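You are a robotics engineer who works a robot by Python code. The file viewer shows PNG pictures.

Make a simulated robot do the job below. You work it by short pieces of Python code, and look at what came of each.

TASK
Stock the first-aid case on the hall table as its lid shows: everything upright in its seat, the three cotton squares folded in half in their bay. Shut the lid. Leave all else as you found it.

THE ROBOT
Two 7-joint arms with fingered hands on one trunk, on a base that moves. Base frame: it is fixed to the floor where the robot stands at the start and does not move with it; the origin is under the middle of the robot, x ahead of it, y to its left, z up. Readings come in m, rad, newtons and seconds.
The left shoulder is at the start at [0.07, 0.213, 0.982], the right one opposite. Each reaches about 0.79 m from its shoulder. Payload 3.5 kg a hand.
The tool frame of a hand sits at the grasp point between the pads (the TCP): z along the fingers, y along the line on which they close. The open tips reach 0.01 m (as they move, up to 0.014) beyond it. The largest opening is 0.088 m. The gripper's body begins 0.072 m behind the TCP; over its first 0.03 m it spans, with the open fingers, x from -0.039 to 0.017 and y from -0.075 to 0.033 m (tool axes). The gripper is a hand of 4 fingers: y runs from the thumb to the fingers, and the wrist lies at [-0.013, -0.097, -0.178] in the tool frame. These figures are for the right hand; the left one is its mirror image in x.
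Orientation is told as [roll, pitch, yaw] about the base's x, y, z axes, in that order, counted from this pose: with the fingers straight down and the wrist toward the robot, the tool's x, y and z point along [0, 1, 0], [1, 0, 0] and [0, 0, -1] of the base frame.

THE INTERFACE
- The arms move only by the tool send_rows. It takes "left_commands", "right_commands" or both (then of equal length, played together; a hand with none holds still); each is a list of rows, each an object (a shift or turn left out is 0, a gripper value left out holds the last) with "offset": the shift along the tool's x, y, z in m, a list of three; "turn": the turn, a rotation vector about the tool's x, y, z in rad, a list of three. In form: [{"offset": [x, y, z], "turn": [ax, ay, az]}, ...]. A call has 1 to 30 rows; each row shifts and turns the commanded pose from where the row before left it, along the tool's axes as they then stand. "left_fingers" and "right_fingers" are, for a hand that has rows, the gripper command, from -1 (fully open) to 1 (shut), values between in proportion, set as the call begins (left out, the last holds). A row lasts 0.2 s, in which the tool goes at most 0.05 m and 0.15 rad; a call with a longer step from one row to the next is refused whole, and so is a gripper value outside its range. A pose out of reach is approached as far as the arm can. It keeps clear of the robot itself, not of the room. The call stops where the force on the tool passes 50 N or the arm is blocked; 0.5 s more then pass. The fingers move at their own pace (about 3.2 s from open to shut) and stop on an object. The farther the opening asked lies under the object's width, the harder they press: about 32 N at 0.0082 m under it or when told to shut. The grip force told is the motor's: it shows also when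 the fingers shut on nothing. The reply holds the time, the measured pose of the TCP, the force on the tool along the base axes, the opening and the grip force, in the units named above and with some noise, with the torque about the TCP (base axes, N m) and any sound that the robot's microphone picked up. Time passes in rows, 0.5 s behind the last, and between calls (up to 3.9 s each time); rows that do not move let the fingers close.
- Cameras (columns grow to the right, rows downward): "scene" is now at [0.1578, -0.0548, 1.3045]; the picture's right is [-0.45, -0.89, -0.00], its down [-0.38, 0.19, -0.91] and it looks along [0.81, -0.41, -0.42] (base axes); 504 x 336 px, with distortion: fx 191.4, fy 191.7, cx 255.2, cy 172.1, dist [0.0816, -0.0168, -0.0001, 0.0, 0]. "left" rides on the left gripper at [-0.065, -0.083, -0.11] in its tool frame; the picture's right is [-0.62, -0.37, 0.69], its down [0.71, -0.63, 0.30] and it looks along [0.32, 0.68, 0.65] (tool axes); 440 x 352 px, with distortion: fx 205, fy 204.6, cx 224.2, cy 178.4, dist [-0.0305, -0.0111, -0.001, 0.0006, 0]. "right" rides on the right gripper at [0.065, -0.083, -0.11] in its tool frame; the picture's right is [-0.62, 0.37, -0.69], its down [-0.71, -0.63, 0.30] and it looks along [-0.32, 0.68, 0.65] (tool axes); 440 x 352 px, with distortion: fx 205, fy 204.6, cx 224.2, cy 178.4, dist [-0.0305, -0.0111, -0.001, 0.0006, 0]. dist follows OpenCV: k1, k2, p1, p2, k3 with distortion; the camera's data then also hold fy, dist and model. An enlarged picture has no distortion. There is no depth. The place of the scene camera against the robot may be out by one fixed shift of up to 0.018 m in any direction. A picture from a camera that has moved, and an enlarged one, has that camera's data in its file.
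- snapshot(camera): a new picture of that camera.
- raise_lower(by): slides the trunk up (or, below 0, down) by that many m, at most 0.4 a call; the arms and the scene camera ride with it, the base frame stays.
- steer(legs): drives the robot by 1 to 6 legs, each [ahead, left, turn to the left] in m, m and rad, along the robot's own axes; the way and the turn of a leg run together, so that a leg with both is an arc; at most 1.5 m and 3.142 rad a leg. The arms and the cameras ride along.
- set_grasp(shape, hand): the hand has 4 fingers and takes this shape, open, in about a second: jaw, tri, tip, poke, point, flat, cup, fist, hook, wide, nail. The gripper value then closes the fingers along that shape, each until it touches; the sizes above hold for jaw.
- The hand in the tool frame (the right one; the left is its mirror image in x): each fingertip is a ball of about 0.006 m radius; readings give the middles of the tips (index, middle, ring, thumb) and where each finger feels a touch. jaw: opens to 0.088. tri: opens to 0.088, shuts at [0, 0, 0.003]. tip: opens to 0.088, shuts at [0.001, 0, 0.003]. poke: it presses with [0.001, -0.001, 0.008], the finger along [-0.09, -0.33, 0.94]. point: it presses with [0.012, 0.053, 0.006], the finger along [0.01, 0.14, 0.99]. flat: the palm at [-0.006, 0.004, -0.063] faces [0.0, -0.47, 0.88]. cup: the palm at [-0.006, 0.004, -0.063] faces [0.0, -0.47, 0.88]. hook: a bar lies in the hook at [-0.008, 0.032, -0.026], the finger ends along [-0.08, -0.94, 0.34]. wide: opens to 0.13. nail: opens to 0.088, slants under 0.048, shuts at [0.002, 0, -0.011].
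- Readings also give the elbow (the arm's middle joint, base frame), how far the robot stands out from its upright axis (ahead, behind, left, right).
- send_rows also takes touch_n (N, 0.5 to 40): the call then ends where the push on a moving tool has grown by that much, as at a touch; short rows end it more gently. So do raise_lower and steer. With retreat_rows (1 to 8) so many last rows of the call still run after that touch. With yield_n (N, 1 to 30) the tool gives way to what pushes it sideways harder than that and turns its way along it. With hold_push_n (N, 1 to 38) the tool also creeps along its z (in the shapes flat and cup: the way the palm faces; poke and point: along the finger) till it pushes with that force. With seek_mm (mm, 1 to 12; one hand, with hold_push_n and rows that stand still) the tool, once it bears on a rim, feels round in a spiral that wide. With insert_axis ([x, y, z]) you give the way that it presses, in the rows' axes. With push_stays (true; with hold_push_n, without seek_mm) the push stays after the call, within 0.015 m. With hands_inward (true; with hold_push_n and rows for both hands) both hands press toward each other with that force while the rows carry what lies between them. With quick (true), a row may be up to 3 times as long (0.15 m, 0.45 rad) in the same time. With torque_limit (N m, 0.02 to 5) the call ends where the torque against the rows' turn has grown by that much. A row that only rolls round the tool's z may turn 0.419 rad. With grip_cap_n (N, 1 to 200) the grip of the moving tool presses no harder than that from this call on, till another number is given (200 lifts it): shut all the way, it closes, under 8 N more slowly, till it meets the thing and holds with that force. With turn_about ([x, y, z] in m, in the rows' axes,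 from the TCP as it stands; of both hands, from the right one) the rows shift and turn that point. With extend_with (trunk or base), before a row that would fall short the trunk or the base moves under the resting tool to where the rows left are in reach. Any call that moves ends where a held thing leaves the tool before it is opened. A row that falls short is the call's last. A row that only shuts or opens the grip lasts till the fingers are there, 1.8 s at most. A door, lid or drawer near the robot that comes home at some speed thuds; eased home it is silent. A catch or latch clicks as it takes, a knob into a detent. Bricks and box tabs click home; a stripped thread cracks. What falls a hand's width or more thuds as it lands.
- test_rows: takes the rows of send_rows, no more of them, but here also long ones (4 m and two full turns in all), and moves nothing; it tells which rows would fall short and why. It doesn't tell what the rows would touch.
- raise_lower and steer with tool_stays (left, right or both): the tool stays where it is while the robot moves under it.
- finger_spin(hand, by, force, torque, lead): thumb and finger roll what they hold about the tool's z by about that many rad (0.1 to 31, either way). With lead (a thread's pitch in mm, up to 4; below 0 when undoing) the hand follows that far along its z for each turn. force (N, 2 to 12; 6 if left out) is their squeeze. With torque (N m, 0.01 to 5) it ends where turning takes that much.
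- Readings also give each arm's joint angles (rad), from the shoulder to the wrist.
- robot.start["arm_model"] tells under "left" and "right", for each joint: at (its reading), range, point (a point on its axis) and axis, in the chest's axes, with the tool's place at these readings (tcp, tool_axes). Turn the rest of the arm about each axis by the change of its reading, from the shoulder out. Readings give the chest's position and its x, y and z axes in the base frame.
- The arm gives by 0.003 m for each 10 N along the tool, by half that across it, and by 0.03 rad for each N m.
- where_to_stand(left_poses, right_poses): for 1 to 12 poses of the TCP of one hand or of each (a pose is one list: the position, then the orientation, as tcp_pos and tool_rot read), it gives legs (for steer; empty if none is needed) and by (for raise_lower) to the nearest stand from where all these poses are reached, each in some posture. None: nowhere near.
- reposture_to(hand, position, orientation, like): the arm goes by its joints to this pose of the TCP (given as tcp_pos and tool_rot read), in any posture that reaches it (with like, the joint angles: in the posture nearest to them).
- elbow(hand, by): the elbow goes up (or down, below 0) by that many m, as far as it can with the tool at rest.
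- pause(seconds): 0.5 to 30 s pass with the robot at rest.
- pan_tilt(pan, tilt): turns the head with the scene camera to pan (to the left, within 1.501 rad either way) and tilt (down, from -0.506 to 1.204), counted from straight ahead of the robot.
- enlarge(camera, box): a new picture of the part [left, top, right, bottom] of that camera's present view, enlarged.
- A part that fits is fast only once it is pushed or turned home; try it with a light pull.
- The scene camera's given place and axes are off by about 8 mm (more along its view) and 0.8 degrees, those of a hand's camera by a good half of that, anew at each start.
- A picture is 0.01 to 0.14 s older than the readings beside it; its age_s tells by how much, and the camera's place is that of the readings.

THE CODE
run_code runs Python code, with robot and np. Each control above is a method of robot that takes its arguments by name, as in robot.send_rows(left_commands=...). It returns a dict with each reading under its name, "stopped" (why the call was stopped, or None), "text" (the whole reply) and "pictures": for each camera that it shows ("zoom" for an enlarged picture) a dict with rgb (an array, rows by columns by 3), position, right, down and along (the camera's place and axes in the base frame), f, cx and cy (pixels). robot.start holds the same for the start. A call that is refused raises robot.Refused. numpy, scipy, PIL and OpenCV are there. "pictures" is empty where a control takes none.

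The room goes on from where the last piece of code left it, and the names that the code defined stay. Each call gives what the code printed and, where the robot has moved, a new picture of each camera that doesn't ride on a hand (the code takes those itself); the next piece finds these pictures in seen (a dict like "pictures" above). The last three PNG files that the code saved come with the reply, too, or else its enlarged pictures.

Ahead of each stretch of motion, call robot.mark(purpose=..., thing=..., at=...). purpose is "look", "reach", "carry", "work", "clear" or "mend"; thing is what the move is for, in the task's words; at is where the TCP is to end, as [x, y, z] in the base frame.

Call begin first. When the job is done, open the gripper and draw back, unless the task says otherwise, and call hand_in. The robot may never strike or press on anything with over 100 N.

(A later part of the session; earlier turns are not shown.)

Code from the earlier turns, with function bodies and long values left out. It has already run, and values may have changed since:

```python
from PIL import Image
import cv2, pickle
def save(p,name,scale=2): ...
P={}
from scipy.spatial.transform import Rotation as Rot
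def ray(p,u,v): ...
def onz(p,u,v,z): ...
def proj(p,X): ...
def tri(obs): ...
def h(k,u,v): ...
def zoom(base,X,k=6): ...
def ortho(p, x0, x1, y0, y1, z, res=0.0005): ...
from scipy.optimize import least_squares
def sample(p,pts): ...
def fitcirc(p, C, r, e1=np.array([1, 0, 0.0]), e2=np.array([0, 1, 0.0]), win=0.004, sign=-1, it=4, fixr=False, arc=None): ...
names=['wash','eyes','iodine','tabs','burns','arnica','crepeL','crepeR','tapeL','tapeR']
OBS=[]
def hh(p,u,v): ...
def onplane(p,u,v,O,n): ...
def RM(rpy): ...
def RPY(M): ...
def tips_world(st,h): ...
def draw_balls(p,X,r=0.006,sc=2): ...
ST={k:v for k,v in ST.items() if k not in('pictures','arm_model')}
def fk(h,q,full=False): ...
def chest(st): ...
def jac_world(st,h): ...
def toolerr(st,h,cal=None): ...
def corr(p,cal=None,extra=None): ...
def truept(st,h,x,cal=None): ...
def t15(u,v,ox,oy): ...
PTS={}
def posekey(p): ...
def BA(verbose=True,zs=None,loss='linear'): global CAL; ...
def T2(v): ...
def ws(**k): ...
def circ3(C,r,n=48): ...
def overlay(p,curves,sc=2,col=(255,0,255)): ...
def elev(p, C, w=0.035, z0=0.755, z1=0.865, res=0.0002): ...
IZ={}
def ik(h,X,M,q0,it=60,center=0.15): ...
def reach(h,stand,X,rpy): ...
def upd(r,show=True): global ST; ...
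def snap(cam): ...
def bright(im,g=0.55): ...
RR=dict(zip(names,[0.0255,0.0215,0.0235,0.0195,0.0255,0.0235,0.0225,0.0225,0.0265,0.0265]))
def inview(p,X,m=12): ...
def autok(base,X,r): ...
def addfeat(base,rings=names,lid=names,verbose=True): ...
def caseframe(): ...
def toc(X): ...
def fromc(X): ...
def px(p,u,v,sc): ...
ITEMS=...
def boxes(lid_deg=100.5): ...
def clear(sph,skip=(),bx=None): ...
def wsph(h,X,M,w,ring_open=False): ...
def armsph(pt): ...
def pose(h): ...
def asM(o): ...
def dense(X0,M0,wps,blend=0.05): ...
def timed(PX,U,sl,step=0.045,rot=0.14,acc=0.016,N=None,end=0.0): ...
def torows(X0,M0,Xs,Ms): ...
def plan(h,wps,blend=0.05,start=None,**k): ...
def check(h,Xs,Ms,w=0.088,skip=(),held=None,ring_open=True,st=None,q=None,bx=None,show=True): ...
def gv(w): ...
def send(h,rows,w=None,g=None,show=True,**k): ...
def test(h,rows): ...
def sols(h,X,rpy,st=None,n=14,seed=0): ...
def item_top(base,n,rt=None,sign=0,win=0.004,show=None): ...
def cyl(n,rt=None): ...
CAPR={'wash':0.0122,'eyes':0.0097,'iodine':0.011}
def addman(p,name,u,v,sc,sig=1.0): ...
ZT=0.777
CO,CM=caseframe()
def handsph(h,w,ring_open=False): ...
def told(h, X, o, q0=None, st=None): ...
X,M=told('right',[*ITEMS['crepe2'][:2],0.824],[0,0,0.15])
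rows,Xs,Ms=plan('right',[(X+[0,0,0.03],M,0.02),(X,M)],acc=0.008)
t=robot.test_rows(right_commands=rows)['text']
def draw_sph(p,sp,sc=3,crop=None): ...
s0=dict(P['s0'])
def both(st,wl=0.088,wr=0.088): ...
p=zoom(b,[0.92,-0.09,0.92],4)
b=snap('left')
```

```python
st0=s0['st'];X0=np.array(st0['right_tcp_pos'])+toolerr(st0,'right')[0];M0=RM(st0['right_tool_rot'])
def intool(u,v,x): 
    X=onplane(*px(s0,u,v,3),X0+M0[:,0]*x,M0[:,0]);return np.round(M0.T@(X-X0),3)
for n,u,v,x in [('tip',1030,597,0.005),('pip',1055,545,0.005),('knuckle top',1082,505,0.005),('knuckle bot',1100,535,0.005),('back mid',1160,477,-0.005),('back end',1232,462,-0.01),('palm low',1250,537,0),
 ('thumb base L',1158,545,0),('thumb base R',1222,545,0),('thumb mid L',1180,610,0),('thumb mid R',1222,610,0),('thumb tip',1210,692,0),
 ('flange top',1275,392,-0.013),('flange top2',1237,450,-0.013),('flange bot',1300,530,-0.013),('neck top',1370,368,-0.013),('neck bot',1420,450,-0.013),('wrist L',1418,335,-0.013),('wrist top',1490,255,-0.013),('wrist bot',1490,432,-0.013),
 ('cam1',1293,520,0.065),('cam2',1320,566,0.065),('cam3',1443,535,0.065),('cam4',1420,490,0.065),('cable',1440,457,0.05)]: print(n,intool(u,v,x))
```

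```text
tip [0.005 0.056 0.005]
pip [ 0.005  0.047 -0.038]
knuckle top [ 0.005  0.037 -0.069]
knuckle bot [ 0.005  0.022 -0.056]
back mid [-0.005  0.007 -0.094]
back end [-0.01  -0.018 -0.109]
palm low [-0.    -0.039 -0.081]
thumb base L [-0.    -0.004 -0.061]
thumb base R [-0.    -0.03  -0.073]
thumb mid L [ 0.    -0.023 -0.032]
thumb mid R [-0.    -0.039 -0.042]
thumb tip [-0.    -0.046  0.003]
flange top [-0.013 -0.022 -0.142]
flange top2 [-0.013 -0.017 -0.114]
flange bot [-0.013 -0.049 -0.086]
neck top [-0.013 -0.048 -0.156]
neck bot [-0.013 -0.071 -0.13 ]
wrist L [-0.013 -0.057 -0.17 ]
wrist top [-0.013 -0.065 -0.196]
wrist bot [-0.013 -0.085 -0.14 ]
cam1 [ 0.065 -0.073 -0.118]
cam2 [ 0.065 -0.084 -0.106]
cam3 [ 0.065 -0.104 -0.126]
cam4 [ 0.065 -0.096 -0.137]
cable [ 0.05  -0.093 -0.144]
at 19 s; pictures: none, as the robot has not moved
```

```python
from functools import lru_cache
@lru_cache(None)
def _hs(h,w,tri_):
    S_=[];yt=w/2+0.006
    def chain(pts):
        for a,b in zip(pts[:-1],pts[1:]): S_.extend([a,(a*2+b)/3,(a+2*b)/3])
        S_.append(pts[-1])
    for x,o in((0.007,False),(-0.007,False),(-0.023,tri_)):
        y=yt
        pts=np.array([[x,y,0.003,0.006],[x,0.65*y+0.015,-0.018,0.008],[x-0.001,0.3*y+0.027,-0.04,0.009],[x-0.002,0.025,-0.063,0.012]])
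        if o: pts=np.array([[-0.021,-0.006,-0.05,0.006],[-0.022,0.0,-0.032,0.008],[-0.023,0.02,-0.034,0.009],[-0.026,0.025,-0.063,0.012]])
        chain(pts)
    chain(np.array([[0,-yt,0.003,0.0065],[0,-(0.6*yt+0.013),-0.02,0.010],[0,-(0.25*yt+0.02),-0.048,0.013],[-0.003,-0.025,-0.072,0.016]]))
    for x in(-0.023,-0.01,0.003):
        for y,z in((0.008,-0.076),(-0.01,-0.086),(-0.028,-0.095)): S_.append([x,y,z,0.016])
    S_+=[[-0.011,-0.05,-0.115,0.033],[-0.013,-0.075,-0.148,0.028],[-0.013,-0.097,-0.178,0.04],[0.067,-0.089,-0.117,0.019],[0.035,-0.07,-0.118,0.011],[0.045,-0.088,-0.145,0.009]]
    S_=np.array(S_,float)
    if h=='left': S_[:,0]*=-1
    return S_
def handsph(h,w,ring_open=False): return _hs(h,round(w,3),ring_open)
def armsph(pt):
    o=[]
    for a,b,r in((pt[1],pt[3],0.055),(pt[3],pt[4],0.052),(pt[4],pt[5],0.04)):
        for t in np.linspace(0,1,6): o.append([*(a+(b-a)*t),r])
    return np.array(o)
def ORI(psi,phi=0,th=0): return RM([0,0,psi])@Rot.from_euler('YX',[phi,th]).as_matrix()
def gpos(n,M,depth):
    x,y,r,hh_,z0=ITEMS[n];return np.array([x,y,z0+hh_-depth])-0.003*M[:,2]
gone=['wash','eyes','crepe1','crepe2','burns','tabs']
def search(h,n,skip,w,depth,ths=(0,)):
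    out=[]
    for psi in np.radians(np.arange(-180,180,10)):
        for phi in np.radians(np.arange(-80,81,10)):
            for th in ths:
                M=ORI(psi,phi,th);X=gpos(n,M,depth);sp=wsph(h,X,M,w,True)
                cl=clear(sp,skip+[n]);tw=cl.pop('towel');tb=cl.pop('table')
                k=min(cl,key=cl.get);out.append((min(cl[k],tw,tb+0.004),round(np.degrees(psi)),round(np.degrees(phi)),round(np.degrees(th)),k,round(cl[k]*1000),round(tw*1000),round(tb*1000),np.round(X+M@[0,-0.097,-0.178],2)))
    out.sort(key=lambda a:-a[0]);return out
SR={}
for n,skip,w,d in[('tape1',gone,0.05,0.011),('iodine',gone+['tape1'],0.036,0.009),('arnica',gone+['tape1','iodine'],0.046,0.012),('tape2',gone+['tape1','iodine','arnica'],0.05,0.011)]:
    for h_ in['right','left']:
        o=search(h_,n,skip,w,d);SR[n,h_]=o;print(n,h_)
        for a in [a for a in o if a[0]>0.003][:200:1][:0]: pass
        good=[a for a in o if a[0]>0.004]
        by={}
        for a in good: by.setdefault(a[2],[]).append((a[1],round(a[0]*1000)))
        for ph in sorted(by): print('  phi',ph,sorted(by[ph]))
```

```text
tape1 right
  phi -60 [(-30, 5), (-20, 6), (-10, 6), (0, 6), (10, 6), (20, 6), (30, 6), (40, 5)]
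  phi -50 [(-20, 9), (-10, 12), (0, 12), (10, 12), (20, 12), (30, 7)]
  phi -40 [(-20, 8), (-10, 11), (0, 13), (10, 13), (20, 9), (30, 4)]
  phi -30 [(-20, 7), (-10, 10), (0, 13), (10, 11), (20, 6)]
  phi -20 [(-90, 6), (-80, 12), (-70, 9), (-60, 5), (-20, 7), (-10, 9), (0, 7)]
  phi -10 [(-90, 6), (-80, 9), (-70, 11), (-60, 10), (-50, 8), (-40, 7), (-30, 5)]
  phi 50 [(-160, 6)]
  phi 60 [(-170, 6), (-160, 9), (-150, 4)]
  phi 70 [(-180, 5), (-170, 5), (-160, 5), (-150, 5)]
tape1 left
  phi -70 [(-30, 5), (-20, 5), (-10, 5), (0, 5), (10, 5), (20, 5), (30, 5), (40, 5), (50, 5)]
  phi -60 [(-30, 5), (-20, 9), (-10, 11), (0, 11), (10, 11), (20, 11), (30, 10), (40, 5)]
  phi -50 [(-30, 4), (-20, 9), (-10, 12), (0, 12), (10, 12), (20, 12), (30, 7)]
  phi -40 [(-20, 8), (-10, 11), (0, 13), (10, 13), (20, 9), (30, 4)]
  phi -30 [(-30, 4), (-20, 7), (-10, 10), (0, 13), (10, 10), (20, 6)]
  phi -20 [(-20, 7), (-10, 9), (0, 10)]
  phi -10 [(-90, 8), (-50, 4), (-40, 5), (-30, 5), (-20, 7)]
  phi 0 [(-110, 10), (-100, 13), (-90, 14), (-80, 14), (-70, 11), (-60, 9), (-50, 10), (-40, 10), (-30, 7)]
  phi 40 [(-170, 8)]
  phi 50 [(-180, 11), (-170, 11), (-160, 6)]
  phi 60 [(-180, 6), (-170, 6), (-160, 6), (-150, 4)]
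iodine right
  phi -70 [(30, 9), (40, 15), (140, 7)]
  phi -60 [(30, 5), (40, 8), (140, 11)]
  phi -50 [(130, 13)]
  phi 20 [(-70, 5)]
  phi 30 [(-90, 7), (-80, 7)]
  phi 40 [(-100, 15), (-90, 10)]
  phi 50 [(-130, 4), (-120, 12), (-110, 18), (-100, 12), (-90, 5)]
  phi 60 [(-150, 10), (-140, 16), (-130, 22), (-120, 24), (-110, 18), (-100, 10)]
  phi 70 [(-160, 12), (-150, 19), (-140, 25), (-130, 28), (-120, 26), (-110, 18), (-100, 11)]
  phi 80 [(-160, 22), (-150, 26), (-140, 30), (-130, 32), (-120, 27), (-110, 20), (-100, 13), (-90, 5)]
iodine left
  phi -80 [(-40, 7), (-30, 7), (-20, 8), (-10, 8), (0, 11), (10, 14), (20, 18), (30, 21), (40, 5)]
  phi -70 [(20, 9), (30, 13)]
  phi 20 [(-100, 4)]
  phi 30 [(-120, 5), (-110, 11), (-100, 11), (-90, 10), (-80, 7)]
  phi 40 [(-130, 8), (-120, 18), (-110, 18), (-100, 18), (-90, 18), (-80, 7)]
  phi 50 [(-140, 8), (-130, 19), (-120, 24), (-110, 25), (-100, 21), (-90, 15)]
  phi 60 [(-150, 8), (-140, 19), (-130, 24), (-120, 28), (-110, 21), (-100, 16), (-90, 9)]
  phi 70 [(-160, 8), (-150, 19), (-140, 22), (-130, 22), (-120, 22), (-110, 20), (-100, 14), (-90, 6)]
arnica right
  phi -70 [(130, 9), (140, 9), (150, 9)]
  phi -60 [(130, 16), (140, 12)]
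  phi -50 [(130, 12)]
  phi -40 [(120, 11)]
  phi -30 [(110, 7)]
  phi 60 [(-120, 8)]
  phi 70 [(-120, 12), (10, 6), (20, 5), (30, 5), (40, 4)]
  phi 80 [(-130, 16), (-120, 8), (10, 21), (20, 20), (30, 20), (40, 14)]
arnica left
  phi -80 [(-20, 15), (-10, 20), (0, 20), (150, 12), (160, 19)]
  phi -70 [(-10, 6), (140, 6), (150, 16), (160, 13)]
  phi -60 [(130, 11), (140, 14), (150, 8)]
  phi 30 [(-110, 7), (-100, 7)]
  phi 40 [(-120, 11), (-110, 13)]
  phi 50 [(-130, 10), (-120, 18), (-110, 12)]
  phi 60 [(-130, 20), (-120, 21)]
  phi 70 [(-140, 9), (-130, 9), (-120, 9)]
tape2 right
  phi -60 [(-50, 6), (-40, 6)]
  phi -50 [(-50, 12)]
  phi -40 [(-60, 13)]
  phi -30 [(-70, 5)]
  phi 50 [(70, 6)]
  phi 60 [(60, 11), (70, 11)]
  phi 70 [(50, 5), (60, 5), (70, 5)]
tape2 left
  phi -70 [(-50, 5), (-40, 5), (-30, 5)]
  phi 20 [(90, 10)]
  phi 30 [(70, 11), (80, 14), (90, 7)]
  phi 40 [(60, 13), (70, 13), (80, 12)]
  phi 50 [(50, 12), (60, 12), (70, 12)]
  phi 60 [(40, 6), (50, 6), (60, 6), (70, 6)]
at 19 s; pictures: none, as the robot has not moved
```

```python
ZH=CO[2]-0.023
SEAT={'wash':'wash','eyes':'eyes','crepe1':'crepeL','crepe2':'crepeR','burns':'burns','tabs':'tabs','iodine':'iodine','arnica':'arnica','tape1':'tapeL','tape2':'tapeR'}
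def seated(n): return [*PTS['ring_'+SEAT[n]][:2],ITEMS[n][2],ITEMS[n][3],CO[2] if n.startswith('tape') else ZH]
keep={k:list(v) for k,v in ITEMS.items()}
for n in ITEMS: ITEMS[n]=seated(n)
for n,h_,phi,w,d in[('tape1','right',-40,0.047,0.011),('tape2','right',-45,0.047,0.011),('iodine','left',45,0.03,0.009),('arnica','left',45,0.041,0.012),('iodine','right',50,0.03,0.009)]:
    o=[]
    for psi in range(-180,180,20):
        M=ORI(np.radians(psi),np.radians(phi));cl=clear(wsph(h_,gpos(n,M,d)+[0,0,0.003],M,w,True),[n]);k=min(cl,key=cl.get);o.append((psi,round(cl[k]*1000),k))
    print(n,h_,o)
for n,w,d in[('crepe2',0.038,0.015),('crepe1',0.038,0.015),('burns',0.044,0.012),('tabs',0.032,0.013),('wash',0.031,0.009),('eyes',0.026,0.009)]:
    o=[]
    for psi in range(-40,101,20):
        M=ORI(np.radians(psi));cl=clear(wsph('right',gpos(n,M,d),M,w,True),[n]);k=min(cl,key=cl.get);o.append((psi,round(cl[k]*1000),k))
    print(n,o)
ITEMS=keep
```

```text
tape1 right [(-180, -3, 'cF'), (-160, -3, 'crepe1'), (-140, -1, 'crepe1'), (-120, 5, 'crepe1'), (-100, 5, 'cL'), (-80, 5, 'cL'), (-60, 1, 'crepe1'), (-40, -6, 'crepe1'), (-20, -5, 'crepe1'), (0, -2, 'cF'), (20, 0, 'cF'), (40, 3, 'cF'), (60, 2, 'cL'), (80, 2, 'cL'), (100, 6, 'cL'), (120, 2, 'cF'), (140, -3, 'cF'), (160, -4, 'cF')]
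tape2 right [(-180, -4, 'cF'), (-160, -4, 'crepe2'), (-140, -3, 'crepe2'), (-120, -2, 'tabs'), (-100, -3, 'iodine'), (-80, 9, 'crepe2'), (-60, -2, 'crepe2'), (-40, -8, 'crepe2'), (-20, -5, 'crepe2'), (0, -2, 'cF'), (20, 0, 'cF'), (40, 3, 'cF'), (60, 7, 'tape1'), (80, 11, 'foam'), (100, 6, 'cF'), (120, 0, 'cF'), (140, -3, 'cF'), (160, -5, 'cF')]
iodine left [(-180, 8, 'wash'), (-160, 6, 'burns'), (-140, 6, 'burns'), (-120, 11, 'burns'), (-100, 19, 'burns'), (-80, 21, 'cL'), (-60, 16, 'burns'), (-40, 12, 'burns'), (-20, 10, 'wash'), (0, 6, 'wash'), (20, -1, 'wash'), (40, -1, 'wash'), (60, 4, 'wash'), (80, -1, 'lidP'), (100, -22, 'lidP'), (120, -38, 'lidP'), (140, -36, 'lidP'), (160, -4, 'lidL')]
arnica left [(-180, 3, 'crepe2'), (-160, -4, 'crepe2'), (-140, -4, 'crepe2'), (-120, 2, 'crepe2'), (-100, 14, 'crepe2'), (-80, 11, 'crepe2'), (-60, 4, 'crepe2'), (-40, -1, 'crepe2'), (-20, 0, 'crepe2'), (0, 5, 'tabs'), (20, -2, 'tabs'), (40, -6, 'tabs'), (60, 0, 'tabs'), (80, 11, 'tabs'), (100, 9, 'tabs'), (120, 2, 'tabs'), (140, -2, 'tabs'), (160, 1, 'tabs')]
iodine right [(-180, 8, 'wash'), (-160, 5, 'burns'), (-140, 4, 'burns'), (-120, 3, 'burns'), (-100, 3, 'burns'), (-80, 4, 'burns'), (-60, 8, 'burns'), (-40, 5, 'tabs'), (-20, 0, 'tabs'), (0, 7, 'wash'), (20, -2, 'wash'), (40, -5, 'wash'), (60, -7, 'wash'), (80, -23, 'lidP'), (100, -31, 'lidP'), (120, -28, 'lidP'), (140, -25, 'lidP'), (160, 3, 'wash')]
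crepe2 [(-40, 7, 'arnica'), (-20, 2, 'arnica'), (0, 2, 'tape2'), (20, 2, 'arnica'), (40, 8, 'arnica'), (60, 15, 'foam'), (80, 15, 'foam'), (100, 15, 'foam')]
crepe1 [(-40, 5, 'burns'), (-20, 0, 'burns'), (0, 2, 'burns'), (20, 1, 'burns'), (40, 7, 'burns'), (60, 9, 'cL'), (80, 9, 'cL'), (100, 9, 'cL')]
burns [(-40, 5, 'iodine'), (-20, -2, 'iodine'), (0, -2, 'iodine'), (20, -2, 'iodine'), (40, 6, 'iodine'), (60, 7, 'cL'), (80, 6, 'cL'), (100, 6, 'cL')]
tabs [(-40, 9, 'eyes'), (-20, 5, 'eyes'), (0, 6, 'eyes'), (20, 5, 'eyes'), (40, 11, 'eyes'), (60, 16, 'eyes'), (80, 19, 'eyes'), (100, 20, 'eyes')]
wash [(-40, 12, 'cB'), (-20, 8, 'iodine'), (0, 6, 'iodine'), (20, 9, 'iodine'), (40, 13, 'cB'), (60, 16, 'cB'), (80, 17, 'cL'), (100, 17, 'cL')]
eyes [(-40, 15, 'cB'), (-20, 14, 'cB'), (0, 13, 'tabs'), (20, 14, 'cB'), (40, 15, 'cB'), (60, 18, 'cB'), (80, 22, 'cB'), (100, 23, 'wash')]
at 19 s; pictures: none, as the robot has not moved
```

```python
HELD=None
def grab(h,n):
    # remember the item's axis in the true tool frame
    global HELD
    x,y,r,hh_,z0=ITEMS.pop(n);X,M=truepose(h)
    HELD=dict(h=h,n=n,r=r,hh=hh_,bot=M.T@(np.array([x,y,z0])-X),ax=M.T@np.array([0,0,1.]));print(HELD)
def truepose(h,st=None):
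    st=st or ST;dv,dw=toolerr(st,h);return np.array(st[h+'_tcp_pos'])+dv,Rot.from_rotvec(dw).as_matrix()@RM(st[h+'_tool_rot'])
def heldsph():
    H=HELD;a=H['ax'];e=np.cross(a,[0,1,0]);e/=np.linalg.norm(e);g=np.cross(a,e);o=[]
    for z in(0.003,H['hh']/2,H['hh']-0.003):
        for t in np.linspace(0,2*np.pi,10,endpoint=False): o.append([*(H['bot']+a*z+(H['r']-0.003)*(np.cos(t)*e+np.sin(t)*g)),0.003])
    return np.array(o)
def place_pose(bot,M):
    # told pose that puts the held item's bottom at bot, with the true orientation M trimmed so the item is upright
    a=M@HELD['ax'];w=np.cross(a,[0,0,1.]);M=Rot.from_rotvec(w).as_matrix()@M
    return told(HELD['h'],np.array(bot)-M@HELD['bot'],M)
def go(h,wps,w=None,g=None,cw=None,skip=(),blend=0.05,mincl=0.002,kw={},**k):
    rows,Xs,Ms=plan(h,wps,blend,**k)
    dv=toolerr(ST,h)[0]
    check(h,Xs+dv,Ms,w=cw or w or ST[h+'_width'],skip=skip,held=heldsph() if HELD and HELD['h']==h else None,ring_open=ST[h+'_shape'] in('tri','tip'))
    t=robot.test_rows(**{h+'_commands':rows[:30]})['text']
    print(t.split('\n')[0])
    return rows,t.startswith('every')
grab('right','crepe2')
seat=PTS['ring_crepeR']
X,M=place_pose(seat+[0,0,0.008],ORI(0.9))
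X0,M0=pose('right')
wp=[(X0+[-0.008,0.012,0.095],ORI(0.15),0.05),([0.78,-0.125,0.925],ORI(0.35),0.08),(X+[0,0,0.06],M,0.04),(X,M)]
rows,ok=go('right',wp)
```

```text
{'h': 'right', 'n': 'crepe2', 'r': 0.016, 'hh': 0.06, 'bot': array([0.0005, 0.0003, 0.0469]), 'ax': array([ 0.0008, -0.0022, -1.    ])}
16 rows; ik err 0.0 q [ 2.31  0.81 -0.98  1.9  -0.98 -0.38 -1.8 ] elbow [ 0.55 -0.34  1.3 ] [('towel', 6, 0), ('held-foam', 6, 15), ('held-table', 11, 0), ('held-wash', 29, 1), ('held-towel', 32, 1), ('wash', 33, 0)]
every row is in reach
at 19 s; pictures: scene
```

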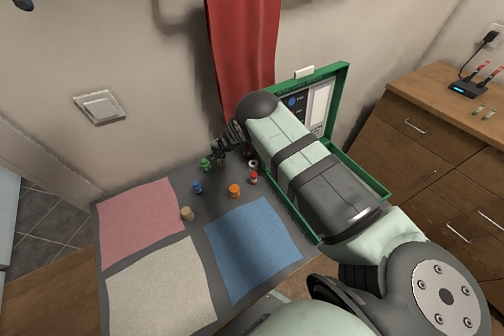

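```python
robot.mark(purpose='carry',thing='crepe roll',at=[0.606,-0.345,0.831])
send('right',rows);print(X,RPY(M),ST['right_fingertips'])
def heldcurves(st=None):
    X,M=truepose(HELD['h'],st);b=X+M@HELD['bot'];a=M@HELD['ax'];e=np.cross(a,[0,1,0]);e/=np.linalg.norm(e);g=np.cross(a,e);t=np.linspace(0,2*np.pi,60)[:,None]
    c=HELD['r']*(np.cos(t)*e+np.sin(t)*g);return [b+c,b+a*HELD['hh']+c*(CAPR.get(HELD['n'],HELD['r'])/HELD['r'])]
b=snap('right');save(b,'right.png')
p=zoom(b,seat+[0,0,0.022],2.3);Image.fromarray(overlay(corr(p),heldcurves()+[circ3(PTS['ring_'+n],RR[n]) for n in names],2.5)).save('z1.png')
```

```text
t 22.4 stopped None base [0.3304, 0.0983, -0.004] chest [0.3325, 0.0978, 1.1817]
  left [0.8381, 0.0945, 1.375] [0.001, 0.009, 0.006] F [-0.8, 0.5, 0.0] w 0.0877 g 0.2 q [2.838, -0.311, 0.489, 0.843, 0.794, -1.25, -0.23]
  right [0.6039, -0.3471, 0.8605] [0.003, 0.002, 0.894] F [0.3, -0.1, 0.0] w 0.0248 g 8.1 q [2.356, 0.829, -0.988, 1.899, -0.949, -0.407, -1.81]
  > right_touch: [[0.0057, 0.0145, 0.0046], [-0.0048, 0.0134, 0.0031], -, [0.0006, -0.0173, 0.0025]]
  > right joints allow a turn about the tool's z of: [1.571, -1.92]
[ 0.6043 -0.3476  0.861 ] [0.0023 0.0075 0.8952] [[0.0065, 0.0177, 0.0042], [-0.0066, 0.0169, 0.0027], [-0.0208, -0.003, -0.0552], [0.0015, -0.0206, 0.0023]]
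at 22 s; pictures: scene, right.png, z1.png
```

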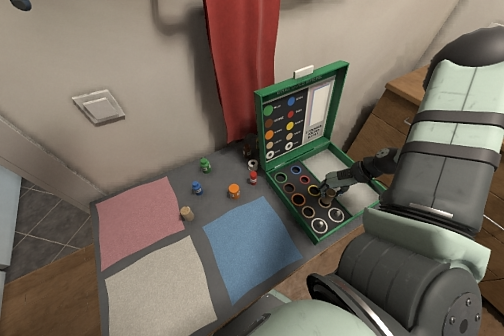

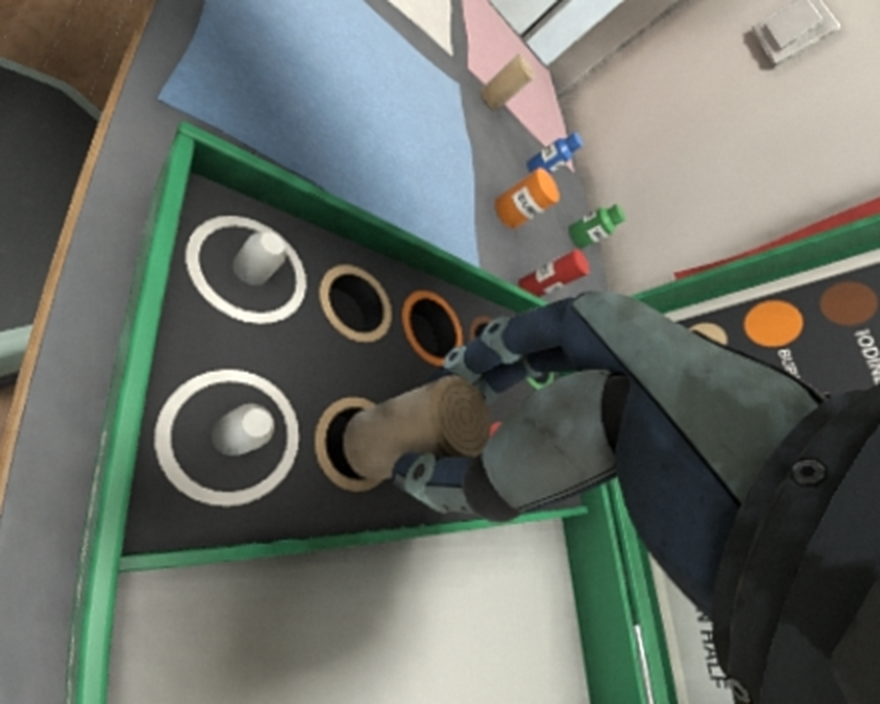

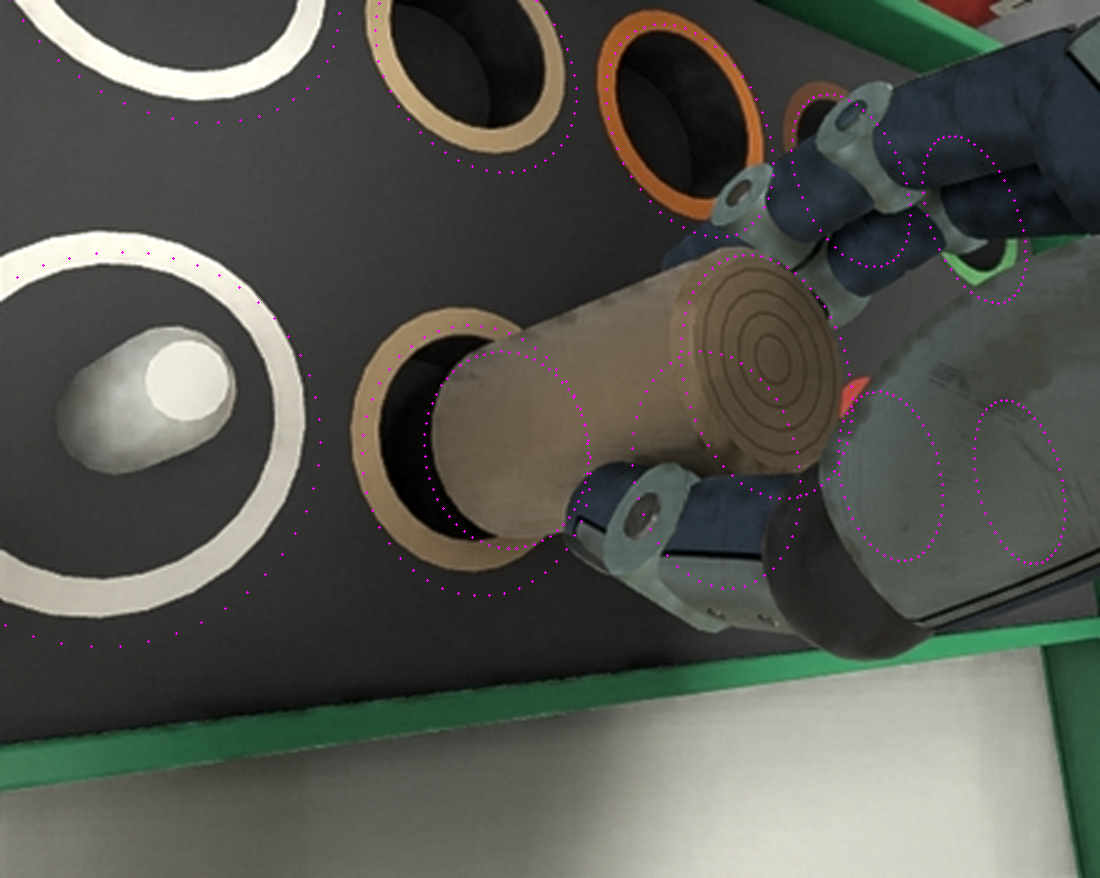

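```python
bs=snap('scene')
addfeat(b,rings=['tapeL','tapeR','crepeL','burns','crepeR'],lid=['burns','iodine'])
pp=zoom(b,PTS['top_pegR'],4);addman(p,'top_pegR',187,380,2.5,1.0)
# the open fingers and the roll seen from the head tie the two cameras together
f=BA()
CO,CM=caseframe();print(CO)
seat=PTS['ring_crepeR']
ps=zoom(bs,seat+[0,0,0.03],6)
cv=heldcurves()+[circ3(PTS['ring_'+n],RR[n]) for n in names]
Image.fromarray(overlay(corr(p),cv,2.5)).save('z1.png');Image.fromarray(draw_balls(dict(corr(ps),rgb=overlay(corr(ps),cv,1)),[truept(ST,'right',x) for x in tips_world(ST,'right')],sc=2.5)).save('z2.png')
```

```text
right [('ring_tapeL', [-2.0, 2.9, 0.0], 26.0), ('ring_tapeR', [-1.9, 3.2, 0.0], 26.0), ('ring_crepeL', [-2.2, 3.0, 0.0], 22.0), ('ring_burns', [-2.4, 3.1, 0.0], 25.0), ('ring_crepeR', [-2.2, 3.4, 0.0], 22.0), ('lid_burns', [-0.0, 3.9, -0.8], 18.2), ('lid_iodine', [0.0, 3.9, -0.5], 16.3)]
cost 32.171194349696506 rms 0.2706013851939941 tips [-1.2  0.6 -0.1 -0.3  1.3  0.4 -0.4 -0.1  1.6 -0.1 -0.2 -0.6 -0.8  0.3  0.3 -0.4 -0.3 -0.5  0.5  0.7]
{'scene': array([-0.0026,  0.0039,  0.0079,  0.0037, -0.0016,  0.0108,  0.0065, -0.0068,  0.0001]), 'left': array([ 0.0002,  0.0019, -0.0014, -0.0012,  0.0014,  0.0001,  0.0016, -0.0006,  0.0015, -0.002 , -0.0005,  0.0006,  0.0004]), 'right': array([ 0.0027, -0.0015,  0.0035, -0.0018,  0.0005, -0.0094, -0.0007, -0.0076,  0.0043,  0.003 , -0.0063,  0.0019,  0.0004])}
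left [ 0.4268 -0.0718  1.2855] [ 0.  -0.3  0.  -0.2 -0.  -0.2] 0.43 17
right [ 0.2447 -0.3145  1.2039] [-0.1  0.5 -0.   0.4 -0.3  0. ] 0.22 20
right [ 0.5016 -0.3705  0.97  ] [ 0.5 -0.7  0.3 -0.4 -0.5 -0.3] 0.14 8
right [ 0.5743 -0.2145  1.4036] [-0.2  0.3  0.1  0.5  0.3 -0.1] 0.23 12
right [ 0.8943 -0.064   0.9337] [-0.3  0.2 -0.4  0.2  0.3  0. ] 0.27 1
right [ 0.9151 -0.012   0.9952] [ 0.1 -0.1  0.  -0.2  0.   0.2] 0.36 4
scene [ 0.1563 -0.0015  1.2694] [ 0.1  0.1  0.1  0.3 -0.6  0.1] 0.2 28
scene [0.4589 0.052  1.4504] [-0.1 -0.  -0.   0.1  0.5 -0.1] 0.26 31
[ 0.6625 -0.3063  0.8079]
at 22 s; pictures: z1.png, z2.png
```

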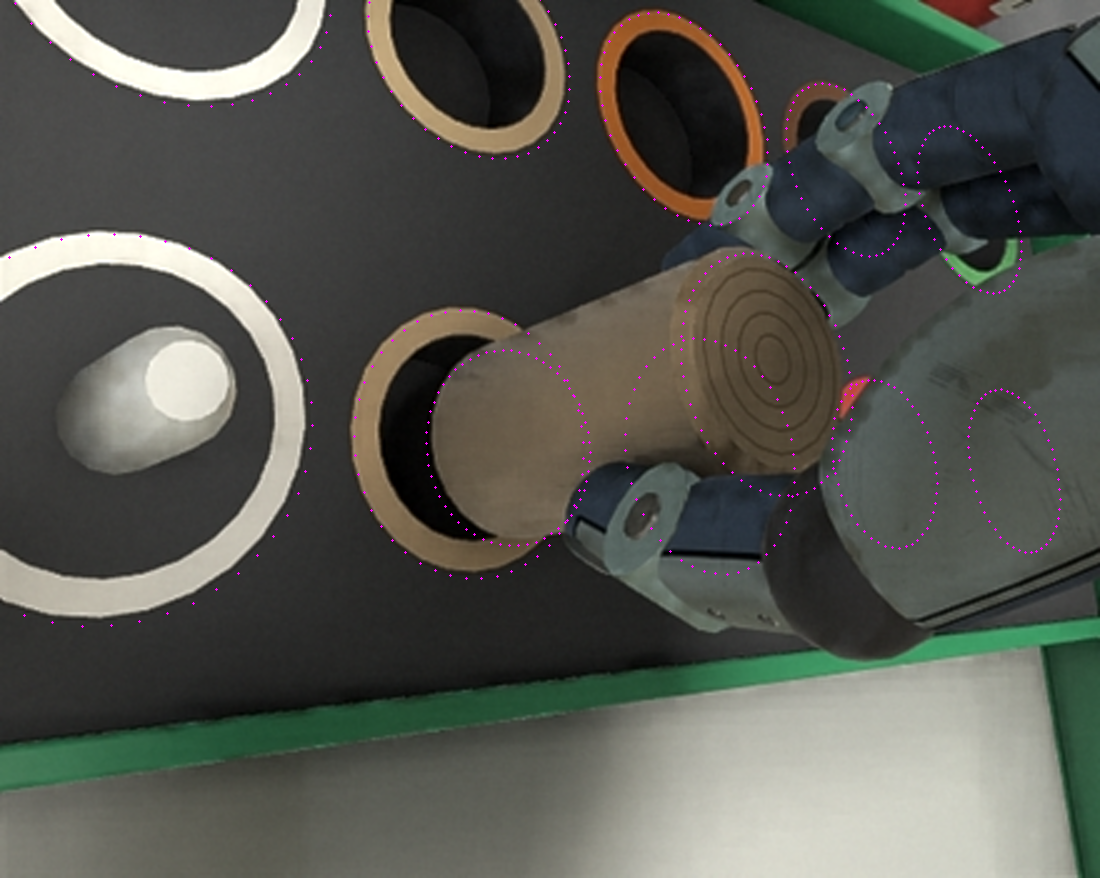

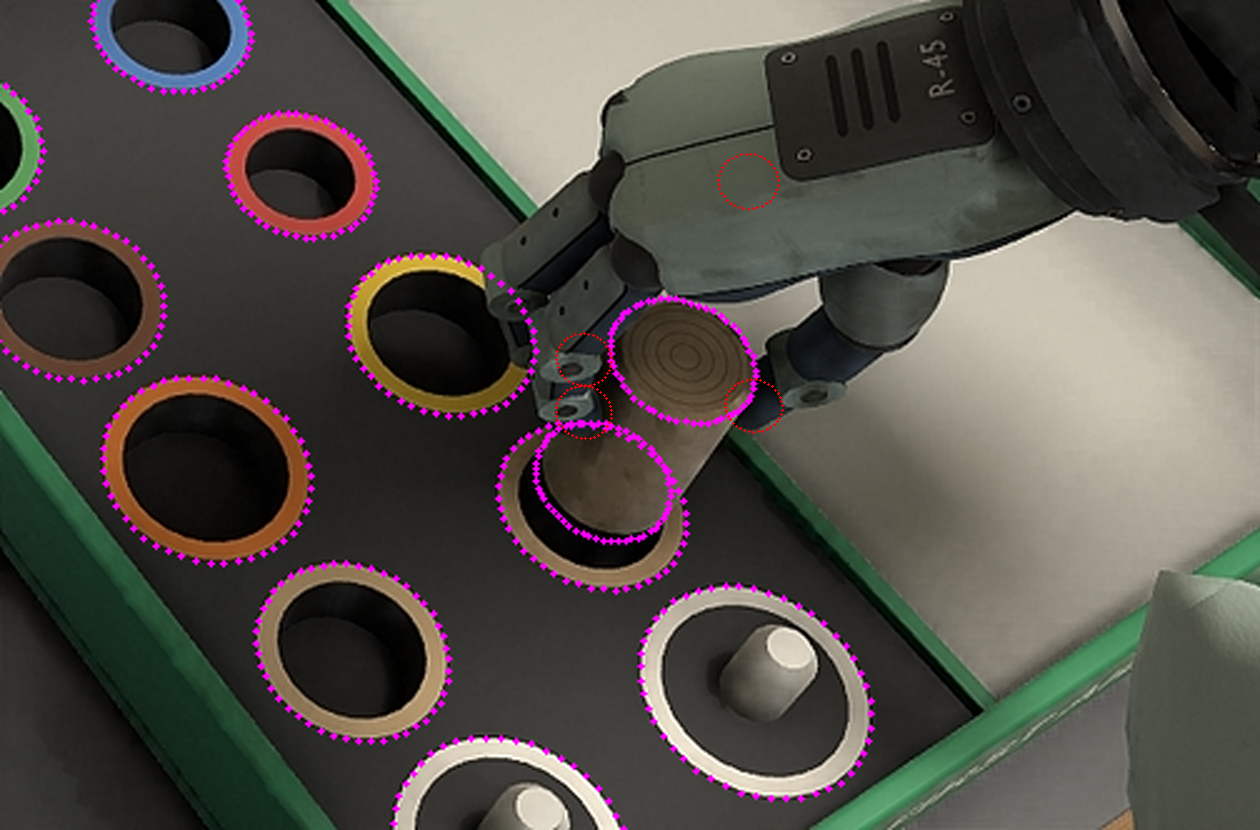

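```python
from scipy.ndimage import gaussian_filter, gaussian_filter1d
def localex(base):
    k=posekey(base);ob=[o for o in OBS if posekey(o[0])==k and o[1].startswith('ring_') and o[0]['st'] is base['st']]
    if len(ob)==0: return np.zeros(6)
    def res(e): return np.r_[np.ravel([(proj(corr(o[0],extra=e),PTS[o[1]])[0]-o[2:4])/o[4] for o in ob]),e/np.array([0.001]*3+[0.002]*3)]
    return least_squares(res,np.zeros(6),x_scale=0.001).x
def occl(p,pts,sp):
    o=p['position'];D=pts-o;Ln=np.linalg.norm(D,axis=1);D=D/Ln[:,None];v=sp[:,:3]-o
    t=D@v.T;d2=(v**2).sum(1)[None]-t**2
    return ((d2<(sp[:,3]+0.001)**2)&(t<Ln[:,None]+0.012)).any(1)
def fitcyl(views,b0,a0,r,zr,sp=None,prior=(0.002,0.05),wins=(0.003,0.0015,0.001),draw=None):
    # views: corrected pictures; side edges between the heights zr
    b0=np.array(b0,float);a0=np.array(a0,float);x=np.zeros(4);zm=np.mean(zr)
    def model(x):
        a=a0+np.array([x[2],x[3],0]);a/=np.linalg.norm(a);return b0+zm*a0+np.array([x[0],x[1],0])-zm*a,a
    for w in wins:
        b,a=model(x);E=[]
        for p in views:
            im=p['rgb']
            for sg in(-1,1):
                for z in np.linspace(*zr,24):
                    c=b+a*z;d=p['position']-c;d-=a*(d@a);D=np.linalg.norm(d);d/=D;s=np.cross(a,d)*sg;cs=r/D;nn=cs*d+np.sqrt(1-cs*cs)*s;pt=c+r*nn
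                    if sp is not None and occl(p,pt[None],sp)[0]: continue
                    tt=np.linspace(-w,w,31);col,ok=sample(p,pt+tt[:,None]*nn)
                    if not ok.all(): continue
                    g=np.linalg.norm(np.gradient(gaussian_filter1d(np.sqrt(np.maximum(col,0)+8),max(0.0002/(w/15),0.8),axis=0,mode='nearest'),axis=0),axis=1)/(w/15)*0.001;i=g.argmax()
                    if 0<i<30 and g[i]>0.8:
                        q=pt+tt[i]*nn;dd=q-p['position'];E.append((p['position'],dd/np.linalg.norm(dd),q,id(p)))
        O=np.array([e[0] for e in E]);Dd=np.array([e[1] for e in E])
        def res(x):
            b,a=model(x);n=np.cross(Dd,a);n/=np.linalg.norm(n,axis=1)[:,None]
            return np.r_[(np.abs(((O-b)*n).sum(1))-r)/0.0003,x[:2]/prior[0],x[2:]/prior[1]]
        f=least_squares(res,x,loss='cauchy',f_scale=1.5,x_scale=[0.001,0.001,0.02,0.02]);x=f.x
    b,a=model(x);rr=f.fun[:-4];ids=np.array([e[3] for e in E])
    print('fitcyl shift',np.round(x[:2]*1000,1),'axis',np.round(a,3),'inliers',[(int((np.abs(rr[ids==id(p)])<1.5).sum()),int((ids==id(p)).sum())) for p in views])
    if draw:
        ims=[]
        for p in views:
            e=np.cross(a,[0,1,0]);e/=np.linalg.norm(e);g=np.cross(a,e);t=np.linspace(0,2*np.pi,40)[:,None];c=r*(np.cos(t)*e+np.sin(t)*g)
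            im=overlay(p,[b+c+a*0.001,b+c+a*zr[1]]+draw,1.6)
            for q,ri in zip([e_[2] for e_ in E if e_[3]==id(p)],rr[ids==id(p)]):
                u=(proj(p,q)[0]+0.5)*1.6-0.5;cv2.circle(im,(int(u[0]),int(u[1])),1,(0,255,0) if abs(ri)<1.5 else (255,0,0),-1)
            ims.append(im)
        Hh=max(i.shape[0] for i in ims);Image.fromarray(np.hstack([np.pad(i,((0,Hh-i.shape[0]),(0,0),(0,0))) for i in ims])).save('fit.png')
    return b,a
BODY={'wash':0.046,'eyes':0.046,'iodine':0.044}
def align(seatname,ringlist=None,usescene=True,ba=False):
    h=HELD['h'];seat=PTS['ring_'+seatname];b=snap(h);bs=snap('scene')
    free=[n for n in names if n not in FILLED];X,M=truepose(h);sp=wsph(h,X,M,ST[h+'_width'],ST[h+'_shape'] in('tri','tip'))
    near=sorted(free,key=lambda n:np.linalg.norm(PTS['ring_'+n]-seat))[:5]
    addfeat(b,rings=near,lid=[])
    if usescene: addfeat(bs,rings=near[:4],lid=[])
    if ba: BA(False);seat=PTS['ring_'+seatname];X,M=truepose(h)
    ex=localex(b);views=[corr(zoom(b,seat+[0,0,0.022],2.3),extra=ex)]
    if usescene: views.append(corr(zoom(bs,seat+[0,0,0.025],6),extra=localex(bs)))
    bot=X+M@HELD['bot']+ex[:3]+np.cross(ex[3:],X+M@HELD['bot']-b['position'])
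    bb,a=fitcyl(views,bot,M@HELD['ax'],HELD['r'],(0.003,BODY.get(HELD['n'],HELD['hh']-0.004)),sp,draw=[circ3(seat,RR[seatname]-0.005,40)])
    print('ex',np.round(ex*1000,1),'bottom minus seat mm',np.round((bb-seat)*1000,1))
    return bb,a,seat
FILLED=set()
bb,a,seat=align('crepeR')
```

```text
right [('ring_crepeR', [-0.7, 0.7, 0.0], 22.1), ('ring_tapeR', [-0.7, 0.7, 0.0], 26.0), ('ring_crepeL', [-0.7, 0.6, 0.0], 22.1), ('ring_tapeL', [-0.7, 0.6, 0.0], 26.1)]
scene [('ring_crepeR', [0.5, 0.0, 0.0], 22.1), ('ring_tapeR', [0.4, -0.0, 0.0], 26.1), ('ring_arnica', [0.5, -0.2, 0.0], 23.2), ('ring_crepeL', [0.5, -0.0, 0.0], 22.1)]
fitcyl shift [-1.1  0.2] axis [-0.    -0.007  1.   ] inliers [(0, 0), (19, 22)]
ex [ 0.5 -0.7  0.3 -0.1 -0.4 -0.4] bottom minus seat mm [ 1.  -2.7  7.9]
at 22 s; pictures: fit.png
```

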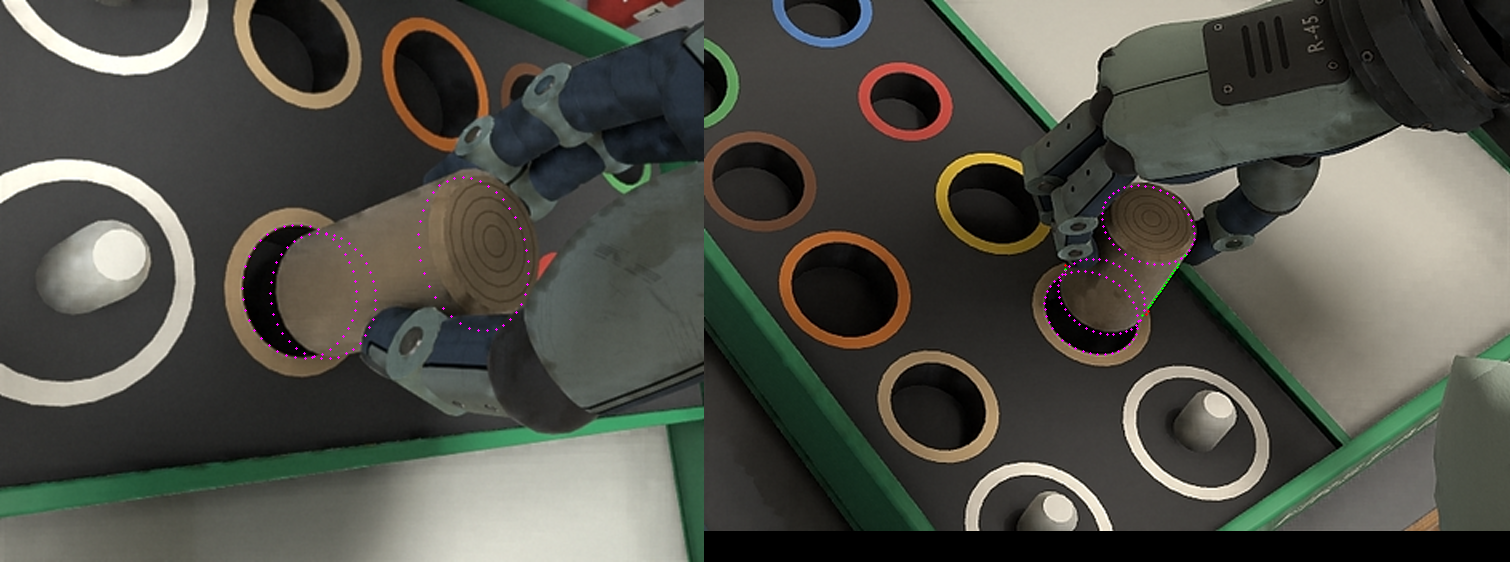

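```python
def occl(p,pts,sp):
    sp=sp[np.linalg.norm(sp[:,:3]-p['position'],axis=1)>sp[:,3]+0.012]
    o=p['position'];D=pts-o;Ln=np.linalg.norm(D,axis=1);D=D/Ln[:,None];v=sp[:,:3]-o
    t=D@v.T;d2=(v**2).sum(1)[None]-t**2
    return ((d2<(sp[:,3]+0.0005)**2)&(t<Ln[:,None]+0.008)&(t>0)).any(1)
for k in RR: RR[k]-=0.0004
for k in ITEMS: ITEMS[k][2]=round(ITEMS[k][2]*0.985,4)
HELD['r']=0.0157
bb,a,seat=align('crepeR')
```

```text
right [('ring_crepeR', [-0.8, 0.7, 0.0], 22.0), ('ring_tapeR', [-0.7, 0.7, 0.0], 26.0), ('ring_crepeL', [-0.7, 0.6, 0.0], 22.1), ('ring_tapeL', [-0.7, 0.6, 0.0], 26.1)]
scene [('ring_crepeR', [0.5, 0.0, 0.0], 22.1), ('ring_tapeR', [0.4, -0.0, 0.0], 26.1), ('ring_arnica', [0.5, -0.2, 0.0], 23.2), ('ring_crepeL', [0.5, -0.0, 0.0], 22.1)]
fitcyl shift [-1.6  0.9] axis [-0.009  0.01   1.   ] inliers [(28, 30), (25, 27)]
ex [ 0.5 -0.7  0.3 -0.3 -0.3 -0.3] bottom minus seat mm [ 0.7 -2.4  8. ]
at 22 s; pictures: fit.png
```

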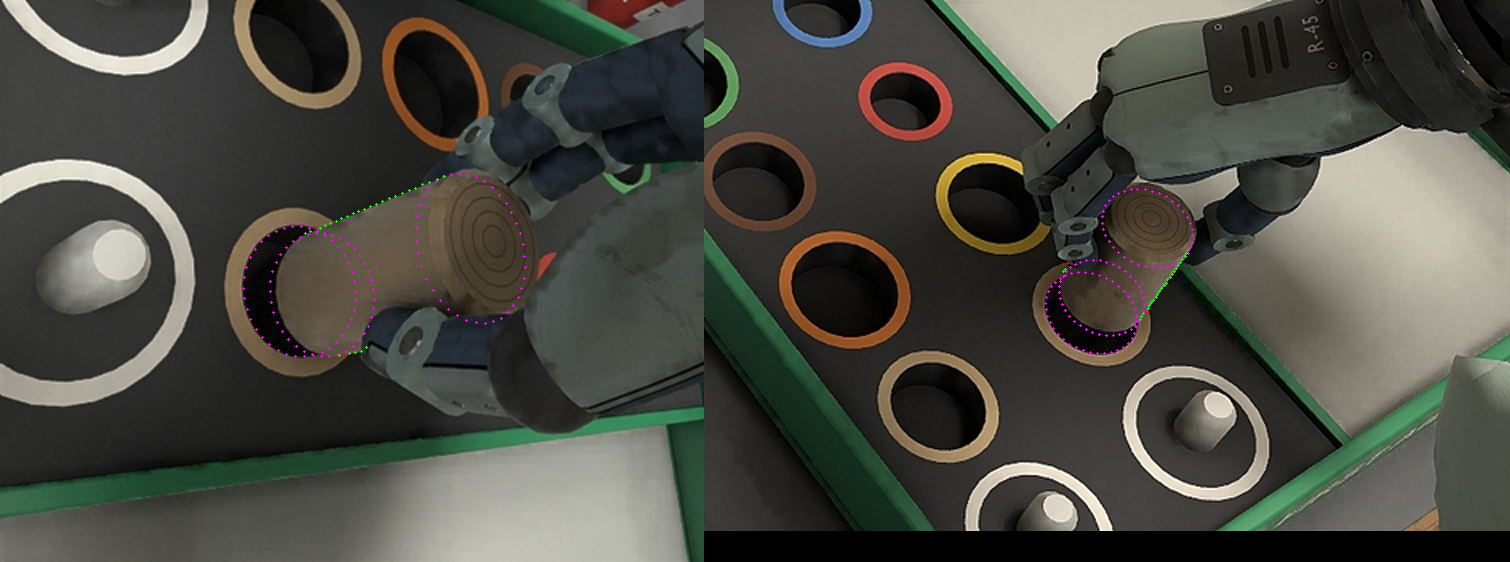

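```python
def insert(bb,a,seat,depth=0.026,touch=3,fix_tilt=True):
    h=HELD['h'];X0,M0=pose(h);gap=bb[2]-seat[2]
    w=np.cross(a,[0,0,1.]) if fix_tilt else np.zeros(3)
    if np.linalg.norm(w)<0.02: w=np.zeros(3)
    Rw=Rot.from_rotvec(w).as_matrix();Xt,Mt=truepose(h)
    d=np.r_[(seat-bb)[:2],0]+(Rw@(Xt-bb)-(Xt-bb));M1=Rw@M0
    n1=max(1,int(np.ceil(max(np.linalg.norm(d)/0.004,np.linalg.norm(w)/0.05))))
    z1=max(gap-0.004,0);Xs=[X0+(d+[0,0,-z1])*(i+1)/n1 for i in range(n1)];Ms=[Rot.from_rotvec(w*(i+1)/n1).as_matrix()@M0 for i in range(n1)]
    rest=gap-z1+depth;n2=int(np.ceil(rest/0.0045))
    for i in range(n2): Xs.append(X0+d+[0,0,-z1-rest*(i+1)/n2]);Ms.append(M1)
    r=send(h,torows(X0,M0,Xs,Ms),touch_n=touch)
    X1,_=pose(h);print('went',np.round((X1-X0)*1000,1),'asked',np.round(d*1000,1),'below top mm',round((X0[2]-X1[2]-gap)*1000,1))
    return X0[2]-X1[2]-gap
dp=insert(bb,a,seat)
b=snap('right');p=zoom(b,seat+[0,0,0.015],2.3);save(p,'z1.png')
```

```text
t 24.7 stopped stopped in row 8 (right hand): the force on the tool changed by as much as was asked; the commanded pose now lies on the row's line, as far along as the tool got base [0.3304, 0.0982, -0.004] chest [0.3327, 0.0975, 1.1816]
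  left [0.8385, 0.0939, 1.3747] [0.003, 0.009, 0.006] F [-0.2, 0.4, -0.4] w 0.0877 g 0.0 q [2.836, -0.311, 0.489, 0.841, 0.792, -1.25, -0.23]
  right [0.6041, -0.3455, 0.8299] [0.002, 0.002, 0.892] F [0.2, -0.3, 1.1] w 0.0257 g 8.1 q [2.269, 0.899, -0.887, 1.852, -0.908, -0.368, -1.836]
  > right_touch: [[0.006, 0.0138, 0.0034], [-0.0047, 0.0134, 0.0028], -, [-0.0007, -0.0163, 0.0019]]
  > right joints allow a turn about the tool's z of: [1.571, -2.094]
  > stopped in row 8 (right hand): the force on the tool changed by as much as was asked; the commanded pose now lies on the row's line, as far along as the tool got
went [  0.2   1.6 -30.6] asked [-0.7  2.4  0. ] below top mm 22.6
at 25 s; pictures: scene, z1.png
```

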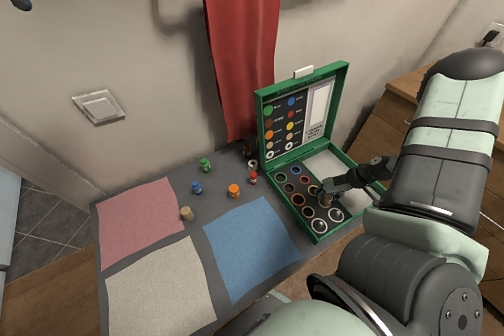

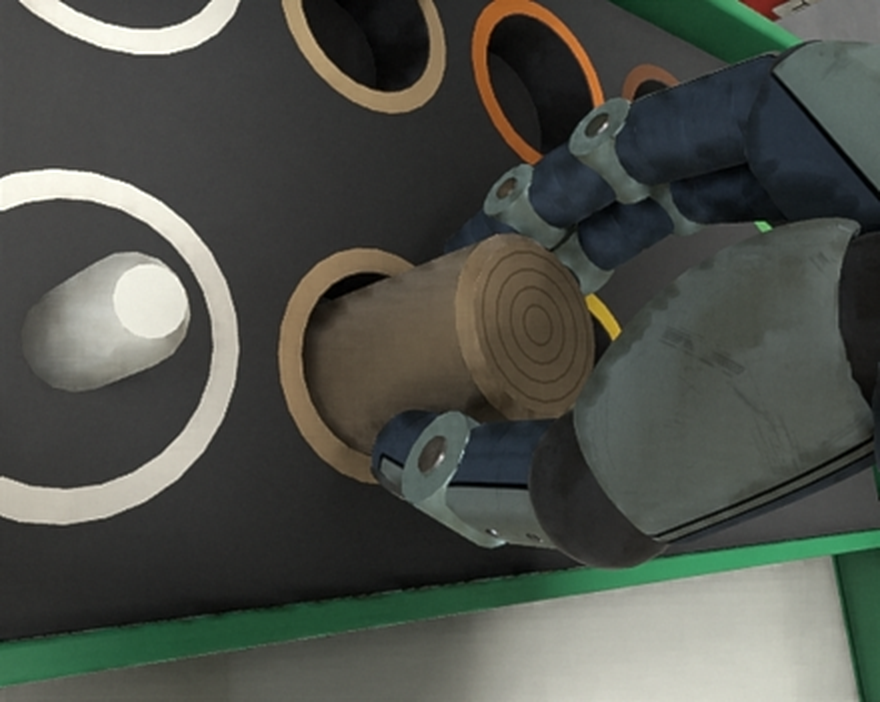

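```python
addfeat(b,rings=['tapeL','tapeR','crepeL','burns'],lid=[])
BA(False);CO,CM=caseframe();BX=boxes();ZT=CO[2]-0.030;ZH=CO[2]-0.023;print(CO)
bs=snap('scene');bl=snap('left')
for n in ['wash','eyes','crepe1','burns','tabs','iodine','tape1']:
    x,y,r,hh_,z0=ITEMS[n];ITEMS[n][4]=ZT;C=np.array([x,y,ZT+0.03])
    views=[corr(zoom(bs,C,6)),corr(IZ[n])]
    if inview(corr(bl),C): views.append(corr(zoom(bl,C,6)))
    if n in('wash','iodine','tape1'): views.append(corr(P['h1a' if n=='wash' else 'h1b']))
    bb,a=fitcyl(views,[x,y,ZT],[0,0,1.],r if n!='tape1' else 0.0185,(0.004,BODY.get(n,hh_-0.004)),prior=(0.004,0.002),wins=(0.005,0.0025,0.0015),draw=[] if n=='eyes' else None)
    ITEMS[n][:2]=bb[:2].tolist();print(n,bb,PTS.get('top_'+{'iodine':'iod'}.get(n,n)))
```

```text
right [('ring_tapeL', [-0.3, 0.8, 0.0], 26.1), ('ring_tapeR', [-0.5, 0.9, 0.0], 26.0), ('ring_crepeL', [-0.3, 0.7, 0.0], 22.1), ('ring_burns', [-0.4, 0.5, 0.0], 25.1)]
[ 0.6623 -0.306   0.8082]
fitcyl shift [-1.   3.3] axis [ 0.    -0.001  1.   ] inliers [(28, 48), (22, 48), (19, 48), (24, 48)]
wash [ 0.9872 -0.0413  0.7782] [ 0.9873 -0.0418  0.8446]
fitcyl shift [-4.9  0.1] axis [-0. -0.  1.] inliers [(31, 48), (33, 46), (44, 48)]
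eyes [0.9031 0.0271 0.7782] None
fitcyl shift [5.9 6.4] axis [-0.002  0.001  1.   ] inliers [(48, 48), (37, 48), (48, 48)]
crepe1 [0.8259 0.0944 0.7782] None
fitcyl shift [0.2 2.7] axis [-0.001 -0.019  1.   ] inliers [(28, 48), (28, 48)]
burns [ 0.8194 -0.0851  0.7782] [ 0.8181 -0.0856  0.8329]
fitcyl shift [3.1 1.7] axis [-0.001 -0.011  1.   ] inliers [(34, 47), (39, 48)]
tabs [ 0.8297 -0.1768  0.7782] [ 0.8256 -0.1761  0.8447]
fitcyl shift [-0.4  2.9] axis [-0.001  0.001  1.   ] inliers [(19, 48), (20, 48), (21, 26)]
iodine [ 0.964  -0.2285  0.7782] [ 0.964  -0.2286  0.8446]
fitcyl shift [-0.4  2.7] axis [-0.001  0.     1.   ] inliers [(24, 48), (16, 29), (31, 48)]
tape1 [ 0.895  -0.2161  0.7782] [ 0.8951 -0.2161  0.8079]
at 25 s; pictures: 245_zoom.png, 246_zoom.png, 247_zoom.png
```

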